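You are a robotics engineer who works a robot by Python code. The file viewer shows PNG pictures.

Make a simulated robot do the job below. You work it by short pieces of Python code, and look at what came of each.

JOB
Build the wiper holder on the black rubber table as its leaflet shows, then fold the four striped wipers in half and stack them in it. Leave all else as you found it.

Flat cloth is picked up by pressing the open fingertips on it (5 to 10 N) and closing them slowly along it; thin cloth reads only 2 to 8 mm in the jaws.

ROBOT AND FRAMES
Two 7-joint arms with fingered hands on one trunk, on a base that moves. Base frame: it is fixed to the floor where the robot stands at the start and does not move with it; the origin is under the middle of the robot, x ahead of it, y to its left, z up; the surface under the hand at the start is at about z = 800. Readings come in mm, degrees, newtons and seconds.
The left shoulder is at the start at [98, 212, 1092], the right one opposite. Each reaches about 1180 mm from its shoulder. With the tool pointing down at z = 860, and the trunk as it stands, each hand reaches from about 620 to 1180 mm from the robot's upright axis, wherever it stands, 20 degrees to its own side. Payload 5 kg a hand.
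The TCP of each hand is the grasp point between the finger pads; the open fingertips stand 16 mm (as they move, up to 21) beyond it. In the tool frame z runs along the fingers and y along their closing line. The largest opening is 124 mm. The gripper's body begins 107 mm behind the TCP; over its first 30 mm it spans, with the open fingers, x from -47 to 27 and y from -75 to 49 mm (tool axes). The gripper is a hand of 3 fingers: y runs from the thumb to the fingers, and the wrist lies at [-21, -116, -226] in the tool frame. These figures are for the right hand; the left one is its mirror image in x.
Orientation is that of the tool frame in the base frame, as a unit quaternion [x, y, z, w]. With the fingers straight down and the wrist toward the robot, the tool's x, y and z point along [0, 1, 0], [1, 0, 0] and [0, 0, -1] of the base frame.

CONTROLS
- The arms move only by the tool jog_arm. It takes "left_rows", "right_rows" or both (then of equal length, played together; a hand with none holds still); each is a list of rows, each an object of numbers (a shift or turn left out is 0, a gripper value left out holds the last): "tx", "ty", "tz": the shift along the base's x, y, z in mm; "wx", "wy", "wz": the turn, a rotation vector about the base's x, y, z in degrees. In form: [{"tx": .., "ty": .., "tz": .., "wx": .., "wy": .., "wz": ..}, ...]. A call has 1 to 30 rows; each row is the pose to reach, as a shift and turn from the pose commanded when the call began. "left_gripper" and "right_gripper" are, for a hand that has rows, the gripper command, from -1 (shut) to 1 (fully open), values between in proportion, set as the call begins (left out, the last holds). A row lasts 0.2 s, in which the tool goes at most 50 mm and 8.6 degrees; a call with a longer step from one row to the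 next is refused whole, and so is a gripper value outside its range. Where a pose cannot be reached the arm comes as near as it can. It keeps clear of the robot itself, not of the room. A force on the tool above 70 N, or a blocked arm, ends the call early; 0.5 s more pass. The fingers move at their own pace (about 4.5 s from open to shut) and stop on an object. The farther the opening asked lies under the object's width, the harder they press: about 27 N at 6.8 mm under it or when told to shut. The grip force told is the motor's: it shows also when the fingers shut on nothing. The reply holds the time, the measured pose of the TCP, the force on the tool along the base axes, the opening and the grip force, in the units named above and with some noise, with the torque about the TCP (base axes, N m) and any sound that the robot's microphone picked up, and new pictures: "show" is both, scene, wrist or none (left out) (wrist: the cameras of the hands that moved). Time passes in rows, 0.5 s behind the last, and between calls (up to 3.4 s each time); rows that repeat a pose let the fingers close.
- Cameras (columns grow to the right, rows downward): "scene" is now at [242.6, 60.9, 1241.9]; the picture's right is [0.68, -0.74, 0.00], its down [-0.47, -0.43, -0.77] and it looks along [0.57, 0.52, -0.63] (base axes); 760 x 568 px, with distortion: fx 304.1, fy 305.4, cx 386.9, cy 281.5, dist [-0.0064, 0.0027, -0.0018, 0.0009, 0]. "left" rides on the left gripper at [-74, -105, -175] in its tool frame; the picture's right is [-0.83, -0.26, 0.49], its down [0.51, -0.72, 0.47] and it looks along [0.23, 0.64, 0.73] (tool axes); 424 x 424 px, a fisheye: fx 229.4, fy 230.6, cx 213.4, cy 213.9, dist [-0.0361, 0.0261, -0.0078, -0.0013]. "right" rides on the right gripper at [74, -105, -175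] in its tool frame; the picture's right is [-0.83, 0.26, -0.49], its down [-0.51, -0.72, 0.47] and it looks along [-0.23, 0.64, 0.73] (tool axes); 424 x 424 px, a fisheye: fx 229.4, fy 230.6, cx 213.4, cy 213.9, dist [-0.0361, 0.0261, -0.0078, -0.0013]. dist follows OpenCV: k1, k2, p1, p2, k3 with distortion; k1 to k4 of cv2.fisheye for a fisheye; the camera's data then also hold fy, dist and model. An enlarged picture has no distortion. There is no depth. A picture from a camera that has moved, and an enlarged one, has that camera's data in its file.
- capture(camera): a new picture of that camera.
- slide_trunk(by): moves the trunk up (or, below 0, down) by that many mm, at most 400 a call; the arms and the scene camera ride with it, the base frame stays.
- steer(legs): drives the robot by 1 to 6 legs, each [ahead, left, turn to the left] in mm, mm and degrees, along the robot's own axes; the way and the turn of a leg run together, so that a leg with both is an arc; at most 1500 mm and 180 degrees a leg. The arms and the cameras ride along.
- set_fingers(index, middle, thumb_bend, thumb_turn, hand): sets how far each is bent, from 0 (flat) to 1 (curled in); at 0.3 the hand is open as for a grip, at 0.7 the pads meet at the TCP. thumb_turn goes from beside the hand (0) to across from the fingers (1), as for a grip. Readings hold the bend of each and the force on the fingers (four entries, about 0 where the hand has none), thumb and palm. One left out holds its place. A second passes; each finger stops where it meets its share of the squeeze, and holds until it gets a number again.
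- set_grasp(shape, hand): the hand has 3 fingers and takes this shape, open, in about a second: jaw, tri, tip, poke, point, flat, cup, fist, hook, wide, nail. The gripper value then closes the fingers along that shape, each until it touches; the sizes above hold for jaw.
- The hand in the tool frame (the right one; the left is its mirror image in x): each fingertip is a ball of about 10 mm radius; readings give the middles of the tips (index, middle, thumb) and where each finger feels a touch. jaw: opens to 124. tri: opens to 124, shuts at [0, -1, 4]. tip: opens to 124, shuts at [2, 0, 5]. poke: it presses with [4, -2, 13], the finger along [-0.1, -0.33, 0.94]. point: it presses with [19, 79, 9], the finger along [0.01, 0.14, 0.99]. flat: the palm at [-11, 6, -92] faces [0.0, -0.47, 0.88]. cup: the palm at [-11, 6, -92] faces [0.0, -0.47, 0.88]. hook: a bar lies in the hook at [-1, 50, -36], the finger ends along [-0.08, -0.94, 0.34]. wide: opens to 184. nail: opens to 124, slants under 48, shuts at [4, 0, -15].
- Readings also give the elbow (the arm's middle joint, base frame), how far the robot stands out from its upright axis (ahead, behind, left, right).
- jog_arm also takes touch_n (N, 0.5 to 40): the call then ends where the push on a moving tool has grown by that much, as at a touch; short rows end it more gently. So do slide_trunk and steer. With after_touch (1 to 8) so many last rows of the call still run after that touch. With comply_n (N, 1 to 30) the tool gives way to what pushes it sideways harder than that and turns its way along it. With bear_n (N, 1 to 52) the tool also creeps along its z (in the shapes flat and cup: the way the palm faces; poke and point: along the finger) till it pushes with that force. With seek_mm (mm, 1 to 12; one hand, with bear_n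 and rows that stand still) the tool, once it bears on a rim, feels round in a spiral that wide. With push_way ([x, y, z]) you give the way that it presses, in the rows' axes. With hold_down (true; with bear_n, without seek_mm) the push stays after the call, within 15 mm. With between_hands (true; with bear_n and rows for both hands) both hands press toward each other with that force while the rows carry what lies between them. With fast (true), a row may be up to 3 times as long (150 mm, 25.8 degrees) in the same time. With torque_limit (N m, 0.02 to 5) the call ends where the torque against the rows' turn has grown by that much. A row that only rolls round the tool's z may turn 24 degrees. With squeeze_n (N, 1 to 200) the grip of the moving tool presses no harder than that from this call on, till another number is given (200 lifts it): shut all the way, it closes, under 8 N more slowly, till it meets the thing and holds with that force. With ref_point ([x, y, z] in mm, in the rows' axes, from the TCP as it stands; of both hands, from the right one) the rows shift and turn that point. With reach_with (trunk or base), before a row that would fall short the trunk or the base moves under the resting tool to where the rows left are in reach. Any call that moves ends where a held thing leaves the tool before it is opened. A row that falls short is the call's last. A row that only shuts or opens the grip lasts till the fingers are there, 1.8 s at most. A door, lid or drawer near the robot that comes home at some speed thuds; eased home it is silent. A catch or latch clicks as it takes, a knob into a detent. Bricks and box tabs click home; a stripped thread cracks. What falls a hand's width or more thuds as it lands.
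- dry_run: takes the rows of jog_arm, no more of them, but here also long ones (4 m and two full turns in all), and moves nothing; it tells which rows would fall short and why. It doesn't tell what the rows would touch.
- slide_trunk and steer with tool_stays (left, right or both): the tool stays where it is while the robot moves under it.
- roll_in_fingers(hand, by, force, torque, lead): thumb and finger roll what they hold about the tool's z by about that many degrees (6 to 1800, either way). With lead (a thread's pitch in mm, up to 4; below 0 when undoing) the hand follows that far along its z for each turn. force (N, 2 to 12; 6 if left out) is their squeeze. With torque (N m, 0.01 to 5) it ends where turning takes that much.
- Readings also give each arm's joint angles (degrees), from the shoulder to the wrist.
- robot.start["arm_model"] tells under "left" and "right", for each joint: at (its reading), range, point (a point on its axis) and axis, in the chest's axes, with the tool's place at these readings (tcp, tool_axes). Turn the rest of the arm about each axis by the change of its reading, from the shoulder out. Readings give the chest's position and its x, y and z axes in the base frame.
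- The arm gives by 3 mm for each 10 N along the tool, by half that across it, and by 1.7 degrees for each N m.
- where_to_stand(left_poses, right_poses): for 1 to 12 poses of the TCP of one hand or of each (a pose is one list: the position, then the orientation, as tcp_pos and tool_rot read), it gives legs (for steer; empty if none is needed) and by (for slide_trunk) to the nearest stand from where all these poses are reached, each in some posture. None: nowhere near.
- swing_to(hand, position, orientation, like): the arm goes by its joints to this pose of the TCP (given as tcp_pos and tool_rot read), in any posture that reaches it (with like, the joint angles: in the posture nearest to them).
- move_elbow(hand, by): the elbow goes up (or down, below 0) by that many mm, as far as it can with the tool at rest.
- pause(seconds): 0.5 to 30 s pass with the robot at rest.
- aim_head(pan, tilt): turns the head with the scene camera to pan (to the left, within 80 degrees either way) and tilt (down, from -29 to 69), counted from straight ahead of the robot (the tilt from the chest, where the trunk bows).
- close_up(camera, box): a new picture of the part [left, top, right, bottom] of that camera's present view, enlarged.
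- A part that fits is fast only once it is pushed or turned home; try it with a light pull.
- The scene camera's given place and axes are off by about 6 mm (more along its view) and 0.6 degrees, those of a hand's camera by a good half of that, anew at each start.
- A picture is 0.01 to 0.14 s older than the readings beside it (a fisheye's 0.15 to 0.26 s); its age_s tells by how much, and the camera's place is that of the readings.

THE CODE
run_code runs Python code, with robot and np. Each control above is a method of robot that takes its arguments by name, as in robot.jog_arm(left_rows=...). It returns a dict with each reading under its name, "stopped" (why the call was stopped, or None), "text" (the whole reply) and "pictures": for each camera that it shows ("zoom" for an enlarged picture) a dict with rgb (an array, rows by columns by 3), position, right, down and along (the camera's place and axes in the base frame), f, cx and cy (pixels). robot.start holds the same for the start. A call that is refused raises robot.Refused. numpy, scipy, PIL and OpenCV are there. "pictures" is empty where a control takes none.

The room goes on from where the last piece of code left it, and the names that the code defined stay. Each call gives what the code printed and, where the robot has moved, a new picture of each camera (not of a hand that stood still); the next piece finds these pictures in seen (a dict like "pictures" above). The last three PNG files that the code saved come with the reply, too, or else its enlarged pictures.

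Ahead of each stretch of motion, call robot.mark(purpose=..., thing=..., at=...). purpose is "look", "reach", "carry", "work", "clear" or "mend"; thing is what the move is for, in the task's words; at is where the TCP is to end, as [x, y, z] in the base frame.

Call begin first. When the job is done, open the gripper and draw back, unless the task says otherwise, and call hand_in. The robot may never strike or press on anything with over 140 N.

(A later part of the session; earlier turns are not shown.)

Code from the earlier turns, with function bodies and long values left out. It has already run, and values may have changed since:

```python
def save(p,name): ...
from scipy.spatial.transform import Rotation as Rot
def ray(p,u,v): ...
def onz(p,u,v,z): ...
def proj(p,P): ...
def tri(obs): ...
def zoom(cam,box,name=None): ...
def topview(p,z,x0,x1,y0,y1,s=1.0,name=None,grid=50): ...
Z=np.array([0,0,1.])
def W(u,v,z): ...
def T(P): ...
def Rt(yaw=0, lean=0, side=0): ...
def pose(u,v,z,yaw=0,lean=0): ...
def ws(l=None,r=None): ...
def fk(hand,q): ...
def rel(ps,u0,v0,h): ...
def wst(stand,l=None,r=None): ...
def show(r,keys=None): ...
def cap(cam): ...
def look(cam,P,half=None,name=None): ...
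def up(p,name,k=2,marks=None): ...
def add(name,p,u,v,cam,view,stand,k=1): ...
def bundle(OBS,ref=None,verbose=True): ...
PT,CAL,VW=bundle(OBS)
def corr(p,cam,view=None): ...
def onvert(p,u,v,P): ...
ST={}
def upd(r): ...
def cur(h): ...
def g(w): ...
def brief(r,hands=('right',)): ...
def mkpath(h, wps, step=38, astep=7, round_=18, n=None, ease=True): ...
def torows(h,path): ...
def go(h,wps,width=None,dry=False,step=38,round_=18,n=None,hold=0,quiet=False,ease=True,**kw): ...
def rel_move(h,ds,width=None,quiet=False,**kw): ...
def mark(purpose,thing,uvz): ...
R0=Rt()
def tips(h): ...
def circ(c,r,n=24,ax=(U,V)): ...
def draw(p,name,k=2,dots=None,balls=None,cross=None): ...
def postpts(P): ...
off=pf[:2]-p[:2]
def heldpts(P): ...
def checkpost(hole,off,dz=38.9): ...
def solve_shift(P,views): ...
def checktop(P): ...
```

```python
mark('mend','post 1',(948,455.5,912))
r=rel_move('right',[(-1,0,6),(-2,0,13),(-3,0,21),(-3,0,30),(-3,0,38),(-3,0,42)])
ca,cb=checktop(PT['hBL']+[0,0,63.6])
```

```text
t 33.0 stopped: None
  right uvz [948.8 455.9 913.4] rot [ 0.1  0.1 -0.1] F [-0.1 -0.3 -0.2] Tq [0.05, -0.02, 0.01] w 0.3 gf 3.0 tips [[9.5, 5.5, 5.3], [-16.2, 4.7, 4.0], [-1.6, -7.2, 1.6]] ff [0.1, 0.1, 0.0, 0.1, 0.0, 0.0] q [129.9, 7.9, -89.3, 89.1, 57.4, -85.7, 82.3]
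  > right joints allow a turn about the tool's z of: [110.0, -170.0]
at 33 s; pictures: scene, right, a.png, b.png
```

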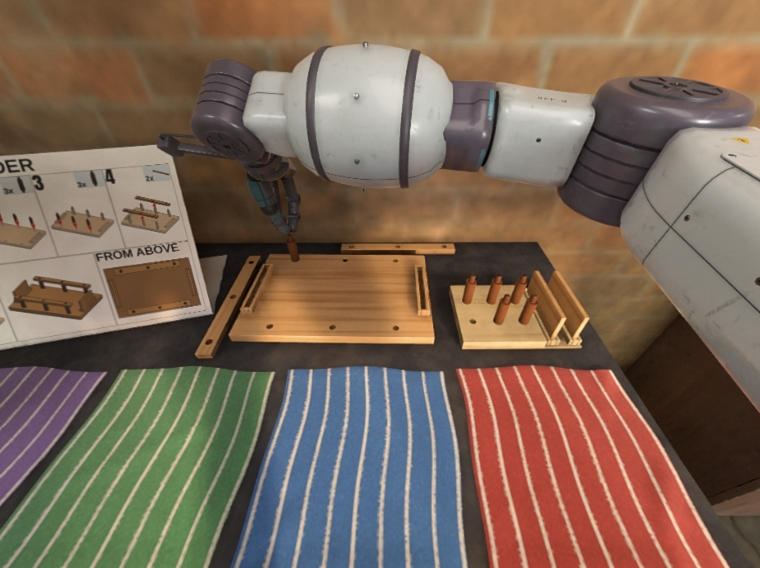

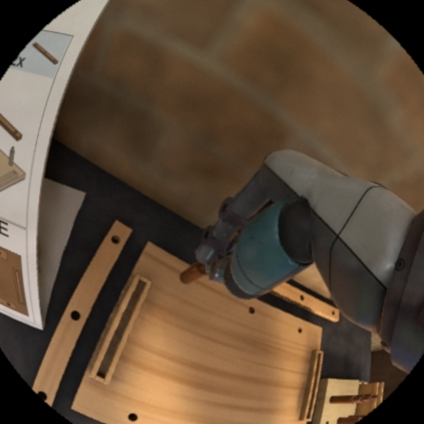

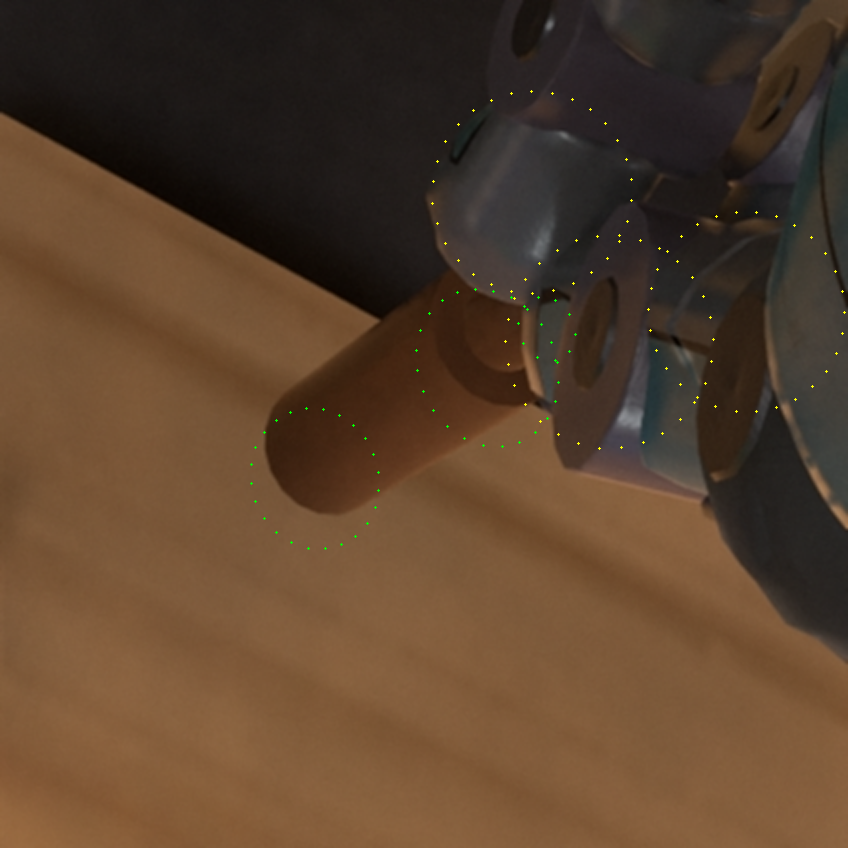

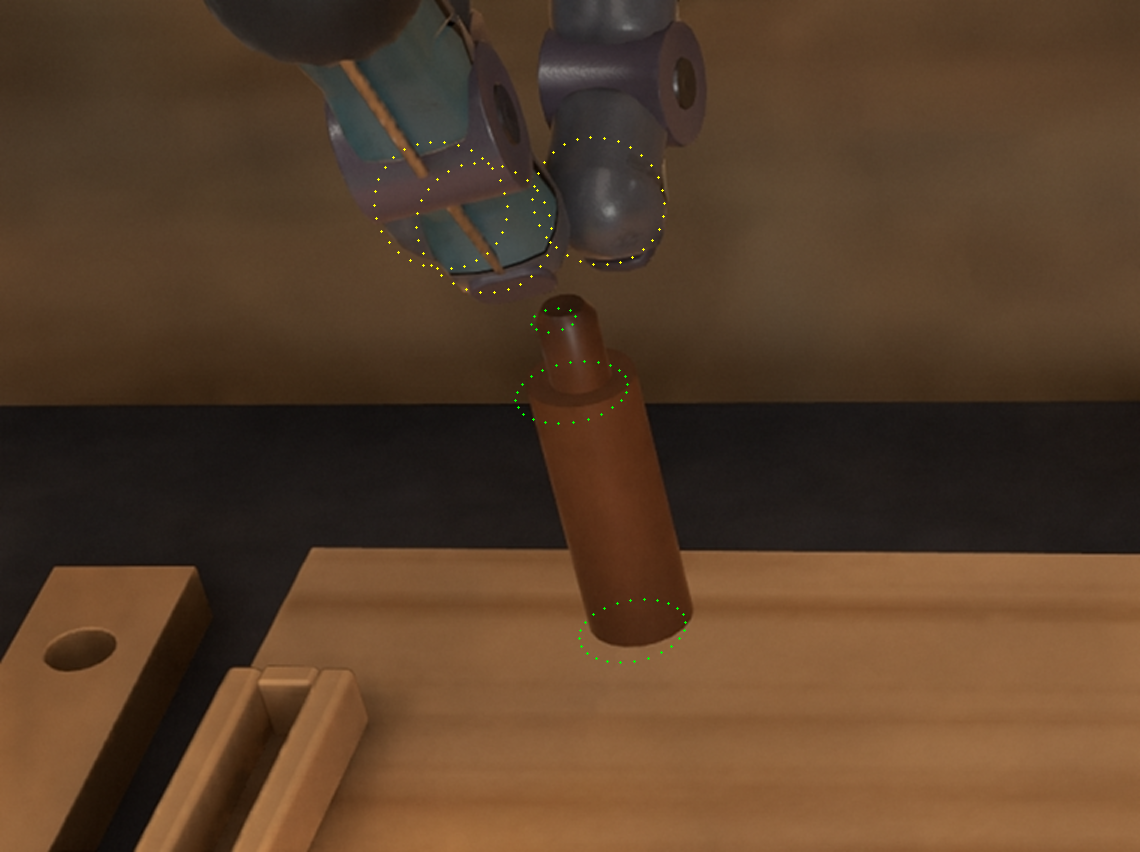

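```python
top=PT['hBL']+[0,0,63.6]
d,e=solve_shift(top-[0,0,40],[(ca,2,(14,-34)),(cb,1.5,(8,-16))]); print(d,e)
print(T(onz(cb,(563+.5)/1.5-.5,(305+.5)/1.5-.5,887.4)))
r=upd(robot.set_grasp(shape='poke',hand='right')); brief(r)
ca,cb=checktop(top+W(4,-0.5,0))
```

```text
[ 4.8 -0.2 -0.1] [-0.  0.  0. -0.]
[957.4 451.  887.4]
t 34.6 stopped: None
  right uvz [948.4 456.  913.5] rot [ 0.1  0.1 -0.1] F [-0.3 -0.3  0.2] Tq [0.05, -0.01, 0.02] w 0.0 gf 0.0 tips [[4.1, 6.1, 4.8], [-13.2, -3.3, -49.2], [17.8, 0.0, -42.3]] ff [0.0, 0.0, 0.1, 0.0, 0.0, 0.1] q [129.9, 7.9, -89.3, 89.1, 57.5, -85.7, 82.3]
at 35 s; pictures: scene, a.png, b.png
```

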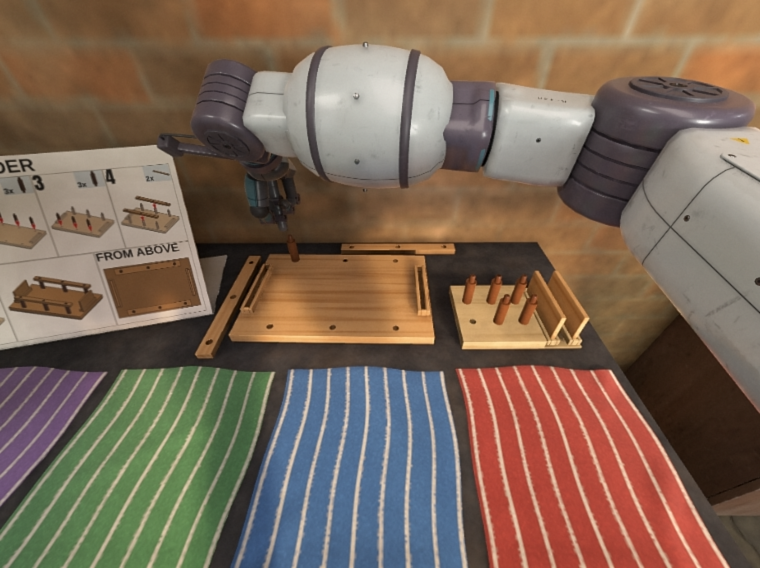

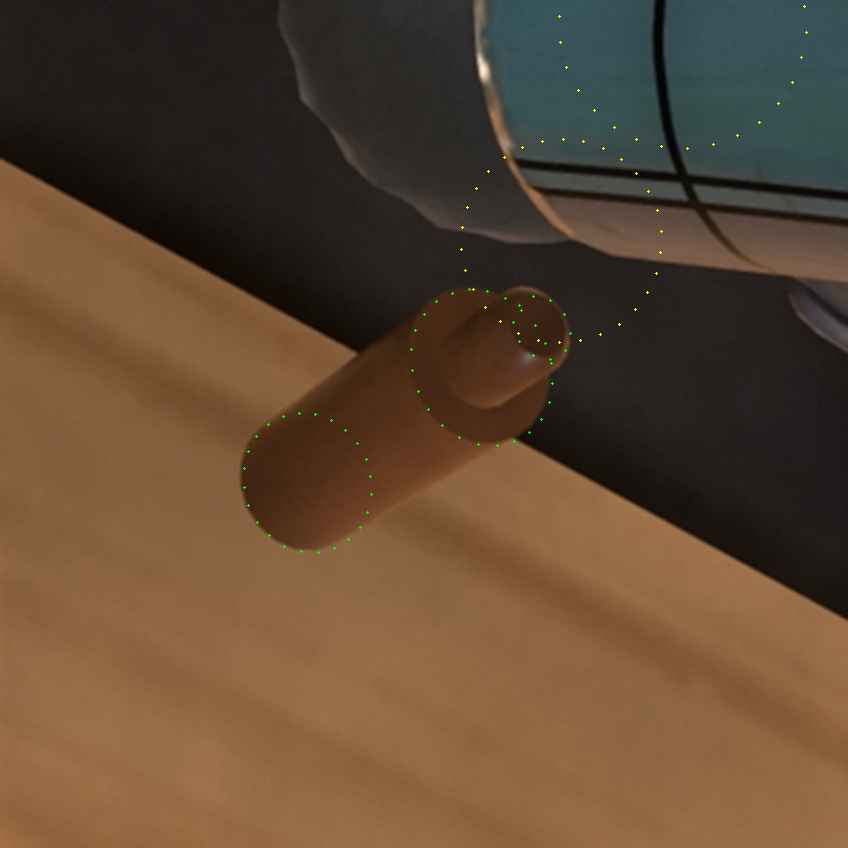

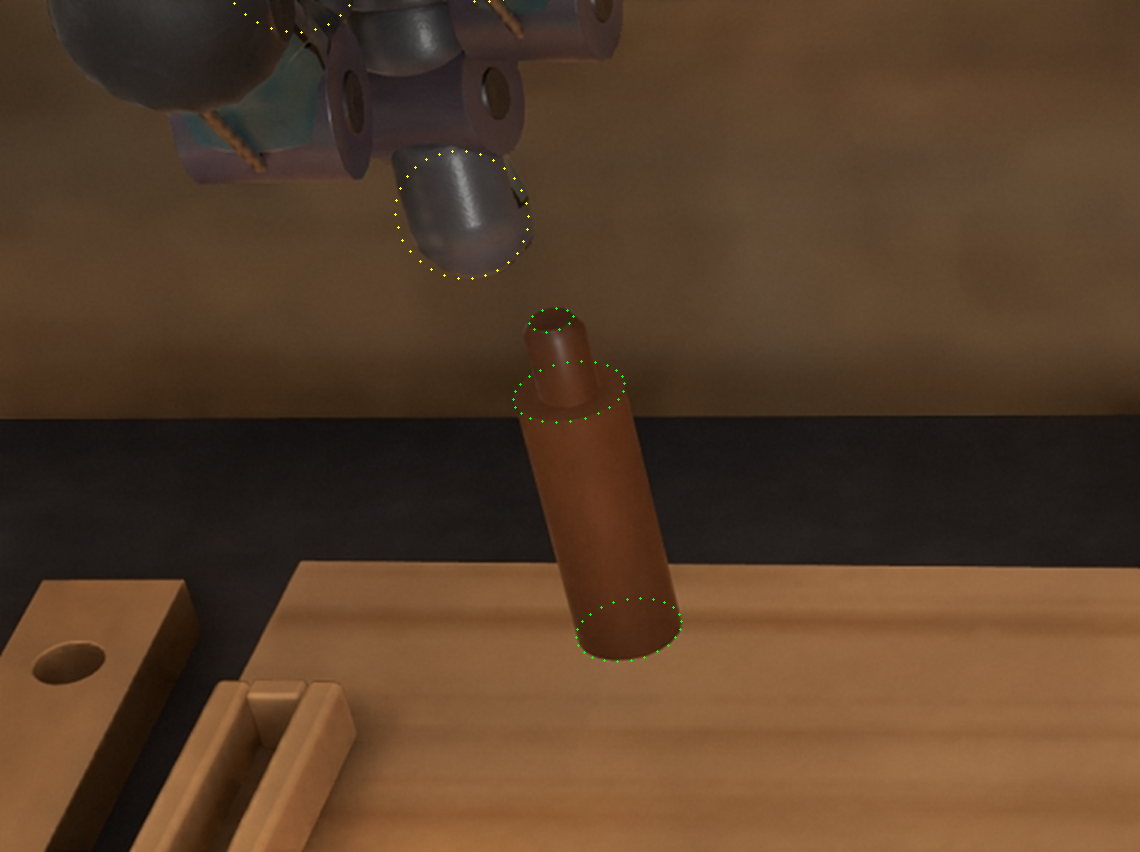

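```python
def align(a,b):
    a=a/np.linalg.norm(a);b=b/np.linalg.norm(b);ax=np.cross(a,b);return Rot.from_rotvec(ax/np.linalg.norm(ax)*np.arccos(a@b))
Rp=align(R0.apply([-0.06,-0.28,0.94]),-Z)*R0
tipv=np.array(ST['right_fingertips'][0])
def pokeat(uv,z): return tuple(T(W(uv[0],uv[1],z+10)-Rp.apply(tipv)))
tg=pokeat((957,451.4),887.4+4); print(tg)
mark('work','post 1',pokeat((957,451.4),887.4))
r=go('right',[(tg,Rp)],n=4,quiet=True)
print(T(tips('right')[0]))
r=rel_move('right',[(0,0,-z) for z in (3,6,9,12,15,18,20,22,22,22)],touch_n=40)
print(T(tips('right')[0]))
ca,cb=checktop(top+W(4,-0.5,0))
```

```text
(np.float64(949.8218593493413), np.float64(447.06896986057313), np.float64(904.00316628949))
[951.6 451.2 899.2]
t 38.2 stopped: None
  right uvz [948.2 446.6 897.6] rot [  4.  -17.6   0.1] F [-2.2 -1.5 26.9] Tq [0.19, -0.21, 0.0] w 0.0 gf 0.2 tips [[4.1, 2.3, 2.7], [-13.3, -4.4, -56.7], [8.5, -4.4, -50.1]] ff [36.4, 0.0, 0.0, 0.0, 0.0, 0.0] q [128.3, 11.7, -94.7, 100.8, 36.6, -83.5, 95.8]
  > right joints allow a turn about the tool's z of: [90.0, -240.0]
[951.1 450.8 896. ]
at 40 s; pictures: scene, right, a.png, b.png
```

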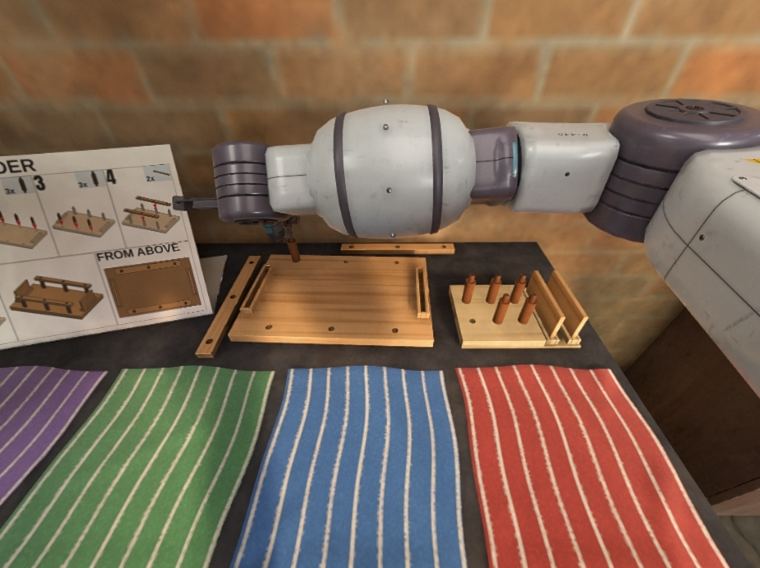

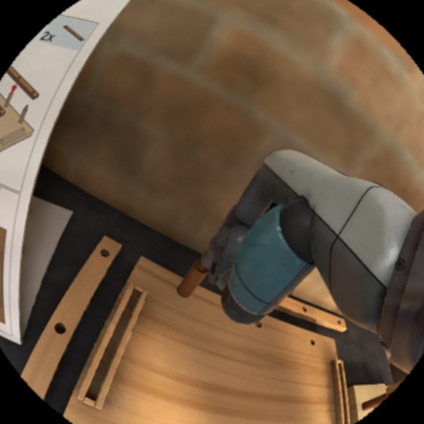

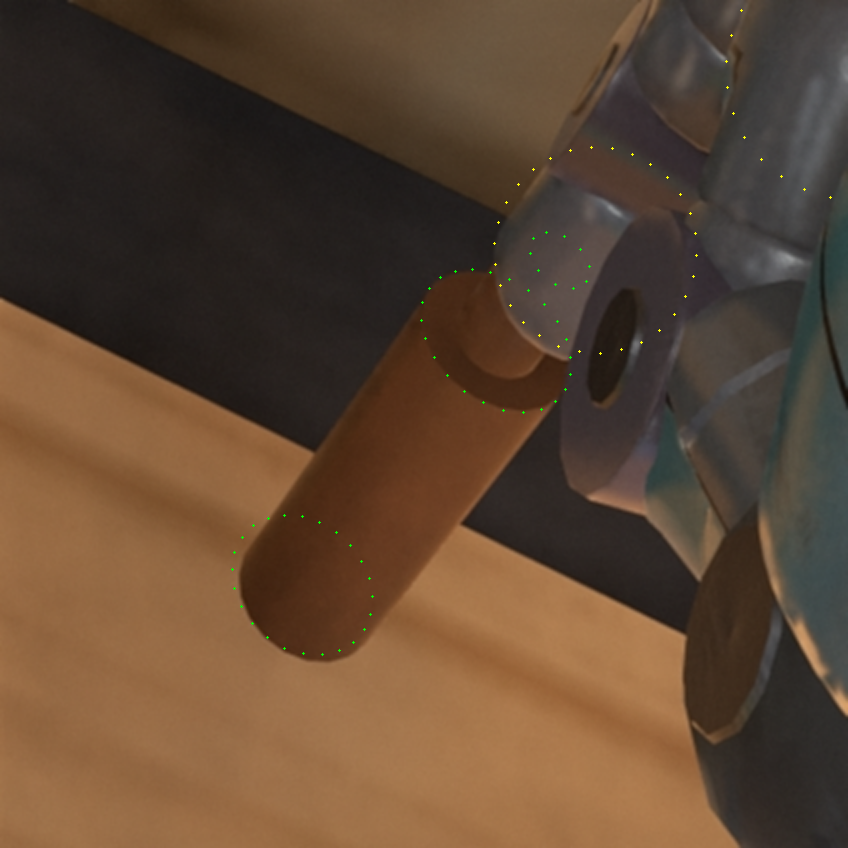

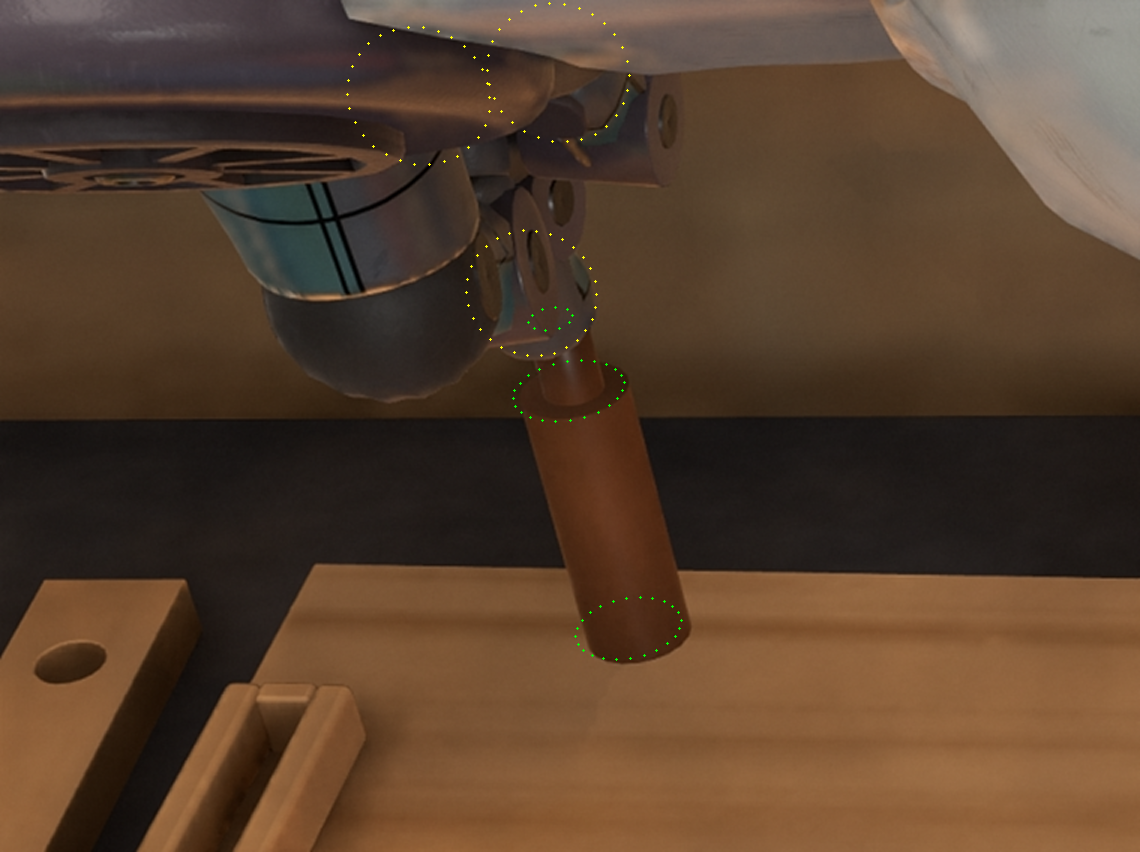

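```python
r=rel_move('right',[(0.15*z,0.05*z,-z) for z in (3,6,9,11,12,12,12)])
print(T(tips('right')[0]))
ca,cb=checktop(top+W(4,-0.5,0))
c=look('scene',W(860,340,824),125,'c.png')
```

```text
t 45.3 stopped: None
  right uvz [948.5 447.8 897.7] rot [  4.  -18.3   0.3] F [-4.3 -1.7 46.6] Tq [0.08, -0.3, 0.02] w 0.0 gf 0.0 tips [[3.8, 1.0, 4.0], [-13.3, -4.4, -56.7], [8.0, -5.2, -49.4]] ff [47.0, 0.0, 0.0, 0.0, 0.1, 0.0] q [128.1, 11.5, -95.2, 100.6, 35.8, -83.2, 96.2]
  > right joints allow a turn about the tool's z of: [90.0, -70.0]
[950.6 451.8 894.5]
at 45 s; pictures: scene, a.png, b.png, c.png
```

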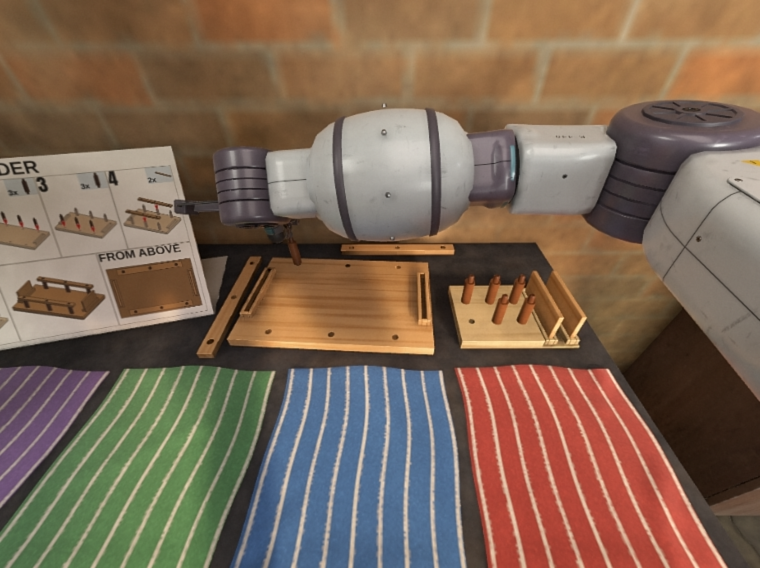

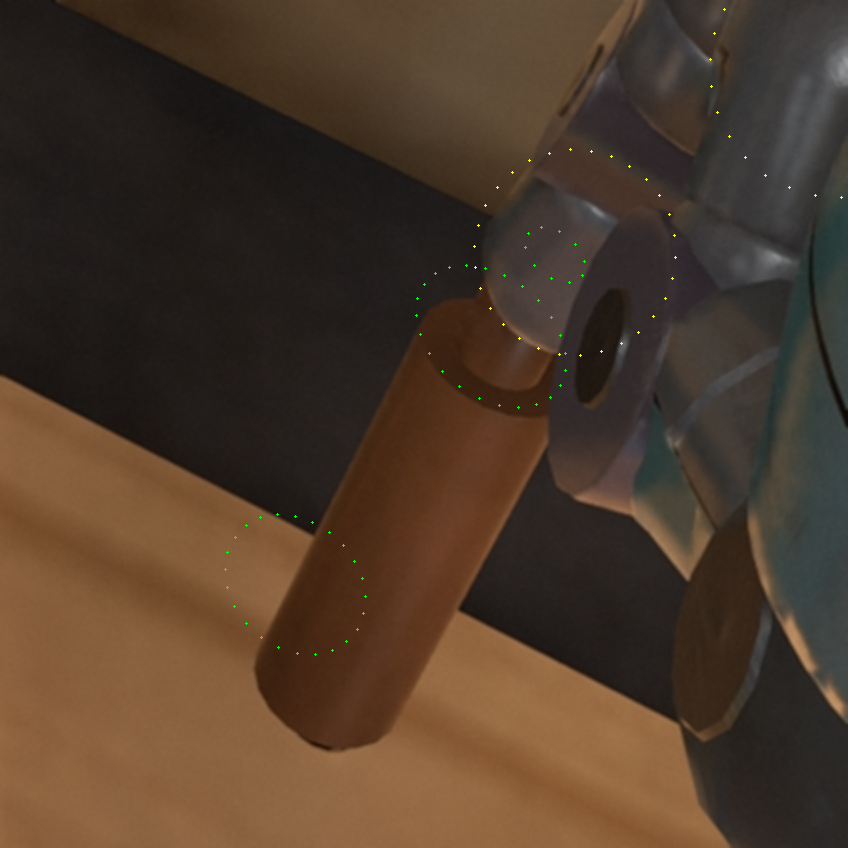

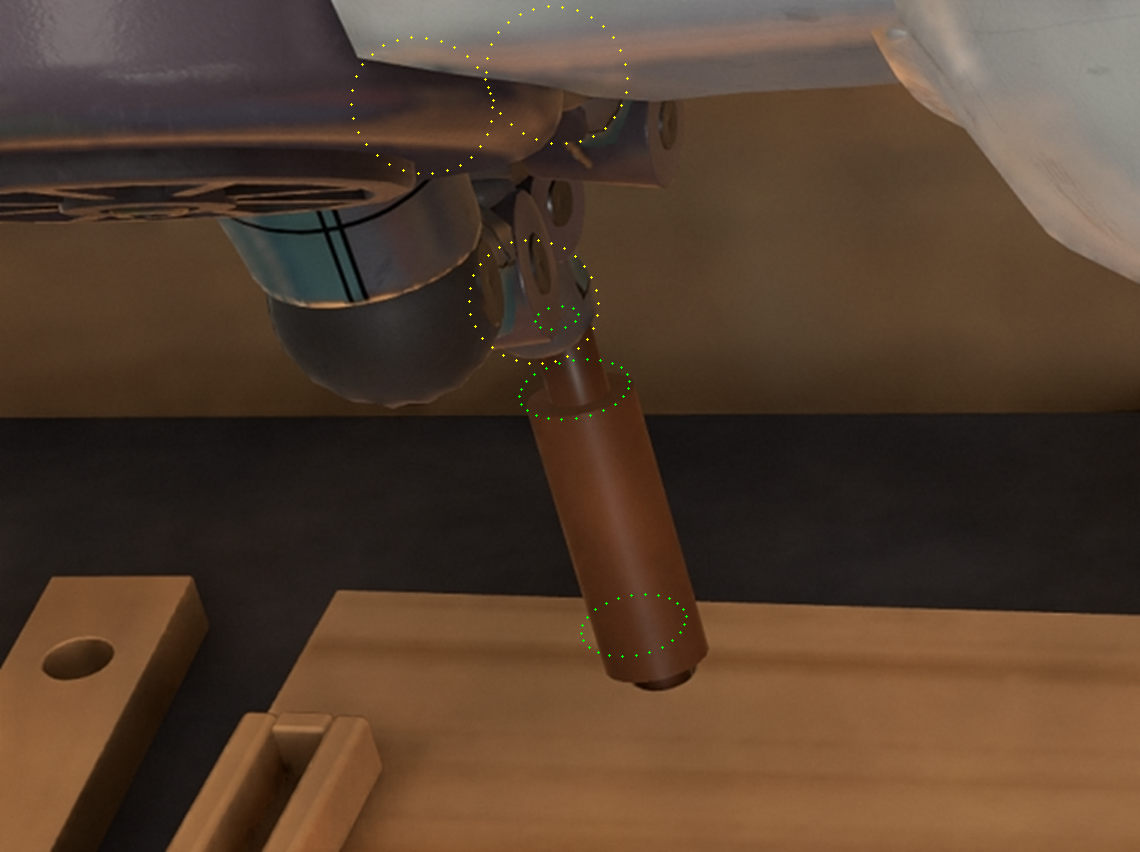

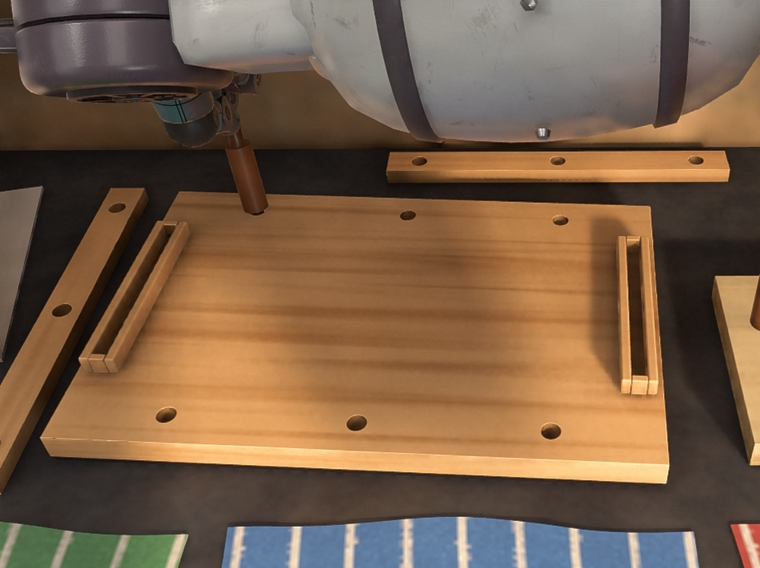

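```python
mark('mend','post 1',(935,452,925))
r=rel_move('right',[(-1,0,10),(-2,0,22),(-3,0,34),(-6,0,46),(-12,2,55),(-15,3,58)])
r=upd(robot.set_grasp(shape='jaw',hand='right')); brief(r)
c=look('scene',W(860,340,824),125,'c.png'); cc=corr(c,'scene')
ca,cb=checktop(top+W(-6,-3,0))
```

```text
t 47.0 stopped: None
  right uvz [936.  450.8 928.1] rot [  3.4 -16.5   0.2] F [-0.1 -0.1  0.3] Tq [-0.01, 0.01, 0.0] w 0.0 gf 0.0 tips [[4.9, 0.9, 4.3], [-13.3, -4.4, -56.7], [8.7, -3.3, -50.1]] ff [0.0, 0.1, 0.0, 0.0, 0.0, 0.0] q [130.3, 11.3, -92.7, 101.8, 40.2, -86.0, 94.4]
  > right joints allow a turn about the tool's z of: [90.0, -240.0]
t 48.1 stopped: None
  right uvz [936.3 450.7 927.6] rot [  3.4 -16.5   0.2] F [-0.  -0.1  0.4] Tq [-0.02, 0.05, 0.01] w 115.8 gf 0.1 tips [[8.6, 63.7, 5.6], [-15.0, 67.2, 5.0], [1.0, -68.0, 3.6]] ff [0.0, 0.0, 0.0, 0.1, 0.1, 0.0] q [130.3, 11.3, -92.7, 101.8, 40.2, -85.9, 94.4]
at 50 s; pictures: scene, right, left, c.png, a.png, b.png
```

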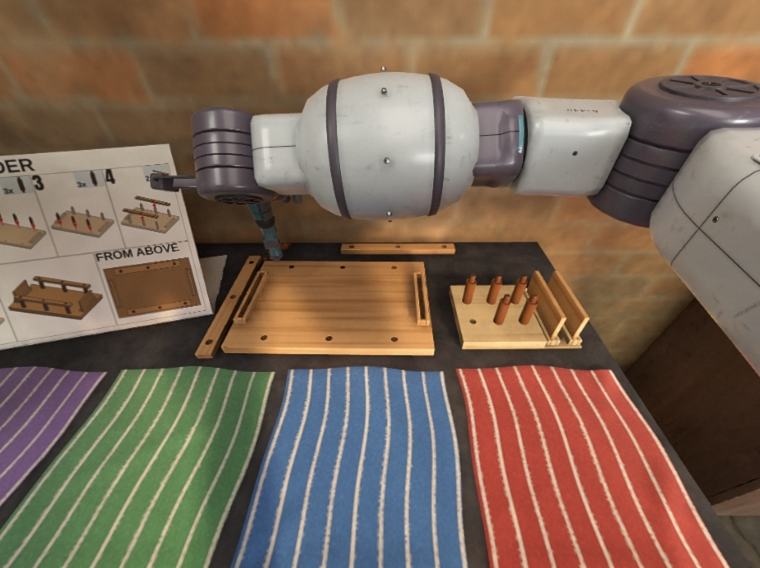

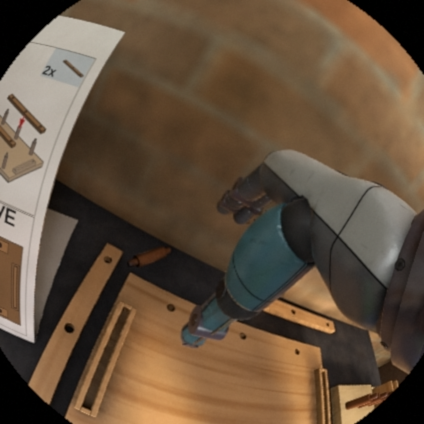

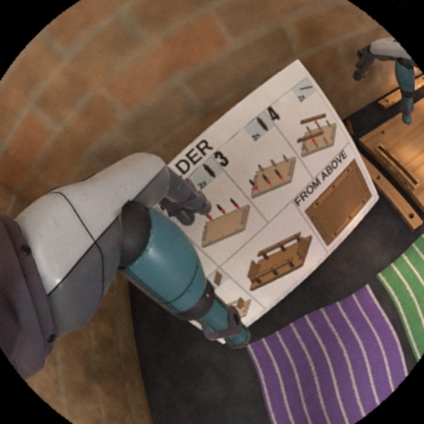

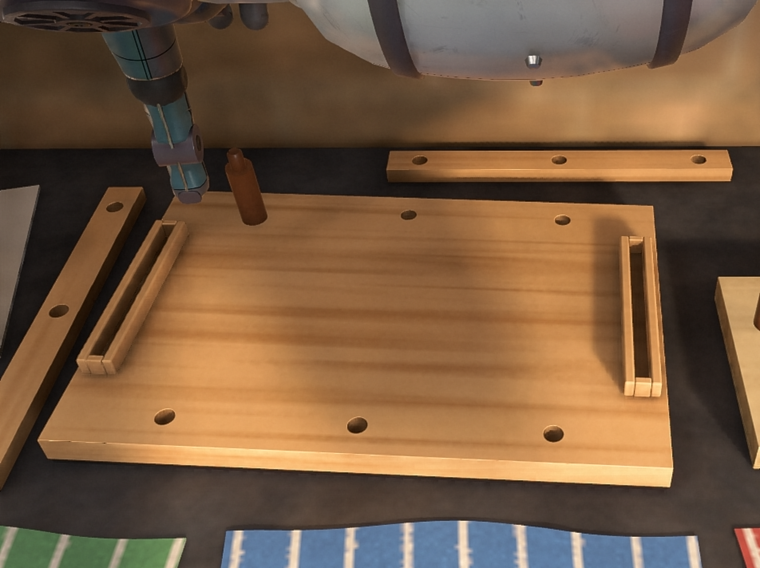

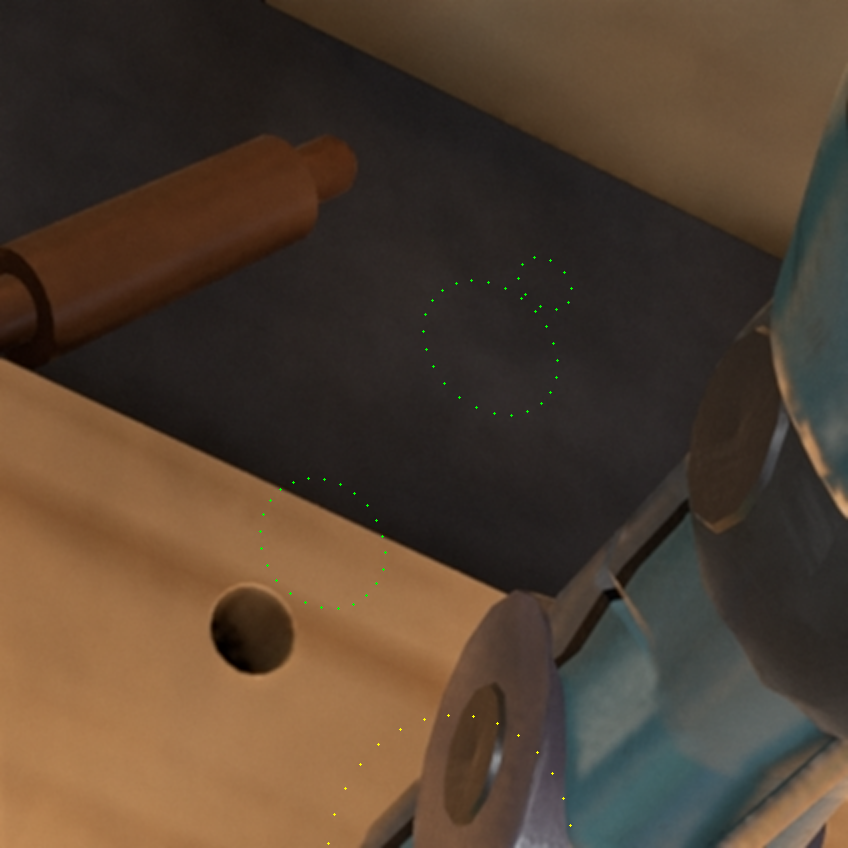

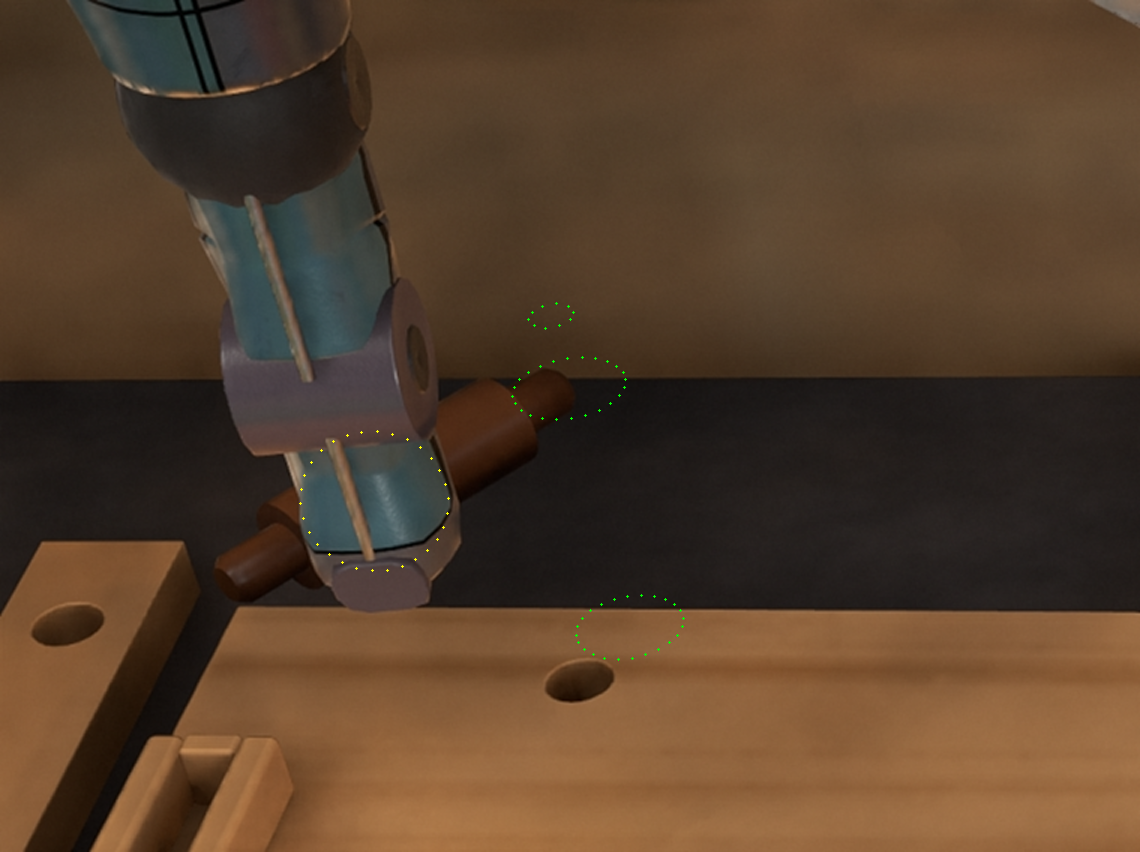

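```python
r_p=look('right',W(1000,490,812),45); up(r_p,'a.png')
s_b=look('scene',W(850,345,824),125); up(s_b,'b.png',1.5)
r_b=look('right',W(900,400,824),130); up(r_b,'c.png')
```

```text
at 50 s; pictures: a.png, b.png, c.png
```

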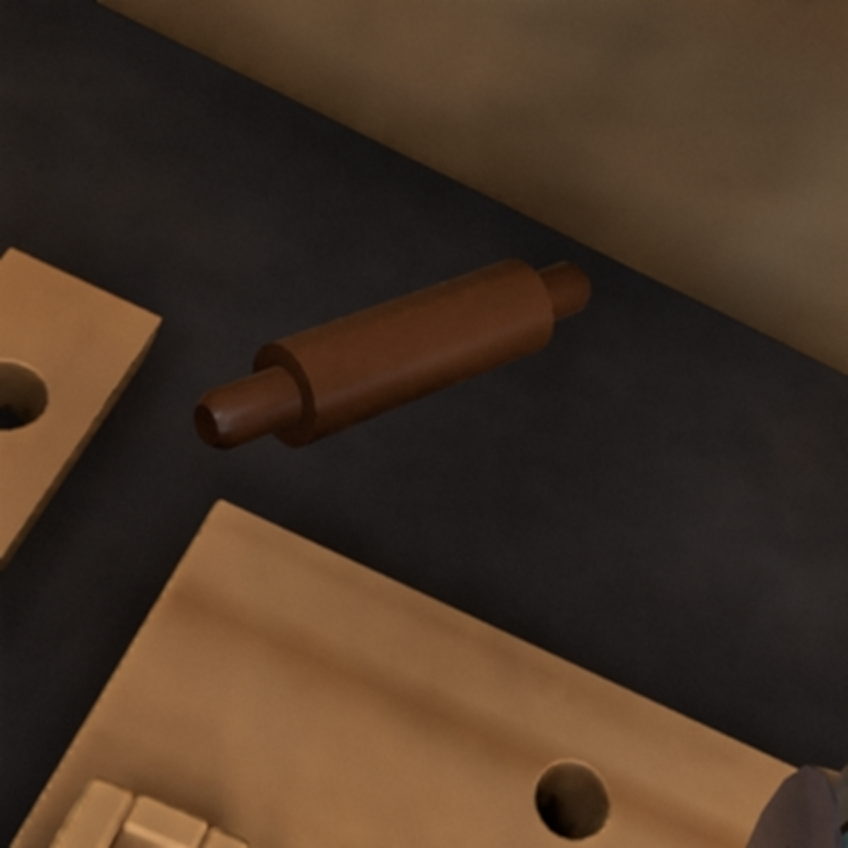

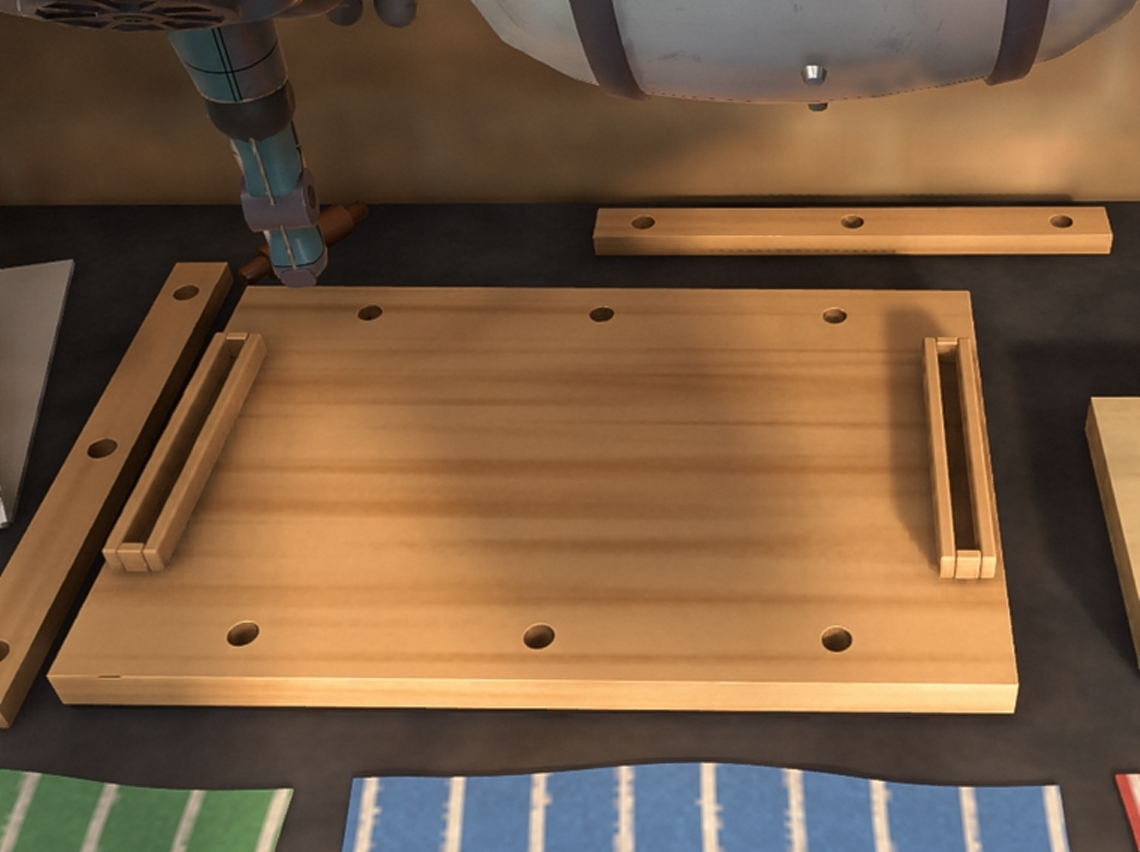

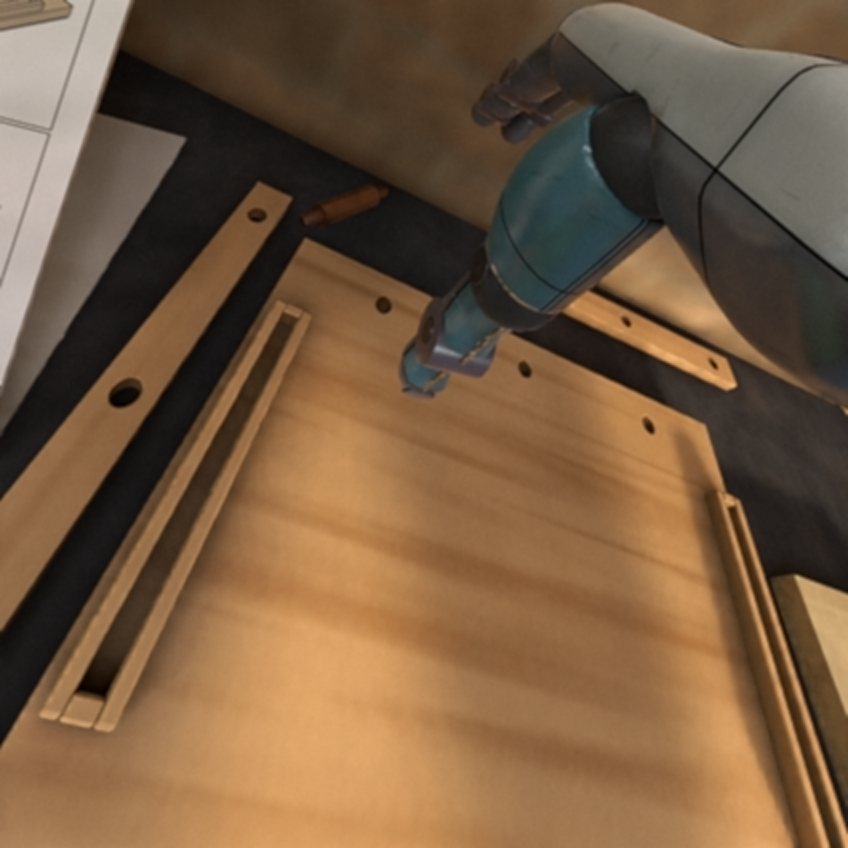

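```python
def px(u,v,k): return ((u+.5)/k-.5,(v+.5)/k-.5)
cp=corr(r_p,'right'); cs=corr(s_b,'scene'); crb=corr(r_b,'right')
for n,(u,v) in dict(endN=(207,423),shN=(285,394),endF=(583,285),shF=(525,303),hole=(572,799)).items(): print(n,T(onz(cp,*px(u,v,2),823.8 if n=='hole' else 811.8)))
print('scene ends',T(onz(cs,*px(246,272,1.5),811.8)),T(onz(cs,*px(362,208,1.5),811.8)))
H={}
for n,(u,v) in dict(BL=(369.5,313),BM=(601,314),BR=(834,315.5),FL=(242.5,633),FM=(538.5,635.5),FR=(836,638),cBL=(246,287),cBR=(969,291),cFL=(48,675),cFR=(1018,684)).items():
    H[n]=onz(cs,*px(u,v,1.5),823.8); print(n,T(H[n]))
print('rails',[T(onz(cs,*px(u,v,1.5),814.5)) for u,v in [(642.5,222),(851.5,221.5),(1060.5,221),(185.5,292),(102.5,447.5)]])
print('table back',T(onz(cp,*px(560,232,2),802.8)),T(onz(cp,*px(840,370,2),802.8)))
```

```text
endN [971.7 525.8 811.8]
shN [982.9 517.6 811.8]
endF [1034.   479.6  811.8]
shF [1023.5  488.2  811.8]
hole [931.8 454.3 823.8]
scene ends [980.  530.2 811.8] [1036.5  485.3  811.8]
BL [931.9 454.1 823.8]
BM [931.  344.7 823.8]
BR [929.7 235.  823.8]
FL [743.1 456.5 823.8]
FM [741.9 346.9 823.8]
FR [740.7 237.3 823.8]
cBL [952.  518.5 823.8]
cBR [948.4 169.8 823.8]
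cFL [724.3 520.7 823.8]
cFR [720.2 172.7 823.8]
rails [array([1019.4,  333.6,  814.5]), array([1019.7,  224.2,  814.5]), array([1020. ,  114.7,  814.5]), array([960.1, 553.2, 814.5]), array([850.8, 552.4, 814.5])]
table back [1052.9  486.7  802.8] [1053.6  422.4  802.8]
at 50 s; pictures: none, as the robot has not moved
```

```python
s_p=look('scene',W(1000,500,812),30); csp=corr(s_p,'scene')
N_=onz(cp,*px(207,423,2),811.8); ax=W(0.81,-0.586,0); nn=np.cross(Z,ax)
def lying(N_,ax):
    nn=np.cross(Z,ax); return np.r_[circ(N_,3.5,10,(nn,Z)),circ(N_+14*ax,9,24,(nn,Z)),circ(N_+64*ax,9,24,(nn,Z)),circ(N_+78*ax,3.5,10,(nn,Z))]
draw(csp,'b.png',1.5,lying(N_,ax)); draw(cp,'a.png',2,lying(N_,ax))
X,e=tri([(cp,*px(207,423,2)),(cb,*px(228,581,1.5))]); print(T(X),e)
X,e=tri([(cp,*px(572,799,2)),(cb,*px(579,680,1.5))]); print(T(X),e)
X,e=tri([(cp,*px(161,319,2)),(cb,*px(183,542,1.5))]); print(T(X),e)
```

```text
[966.9 525.5 818.5] [0.03446323541667678, 0.03446323541671245]
[932.3 454.1 823.4] [0.22074258132488273, 0.22074258132463187]
[984.3 540.3 814. ] [0.19473276061438088, 0.19473276061440184]
at 50 s; pictures: b.png, a.png
```

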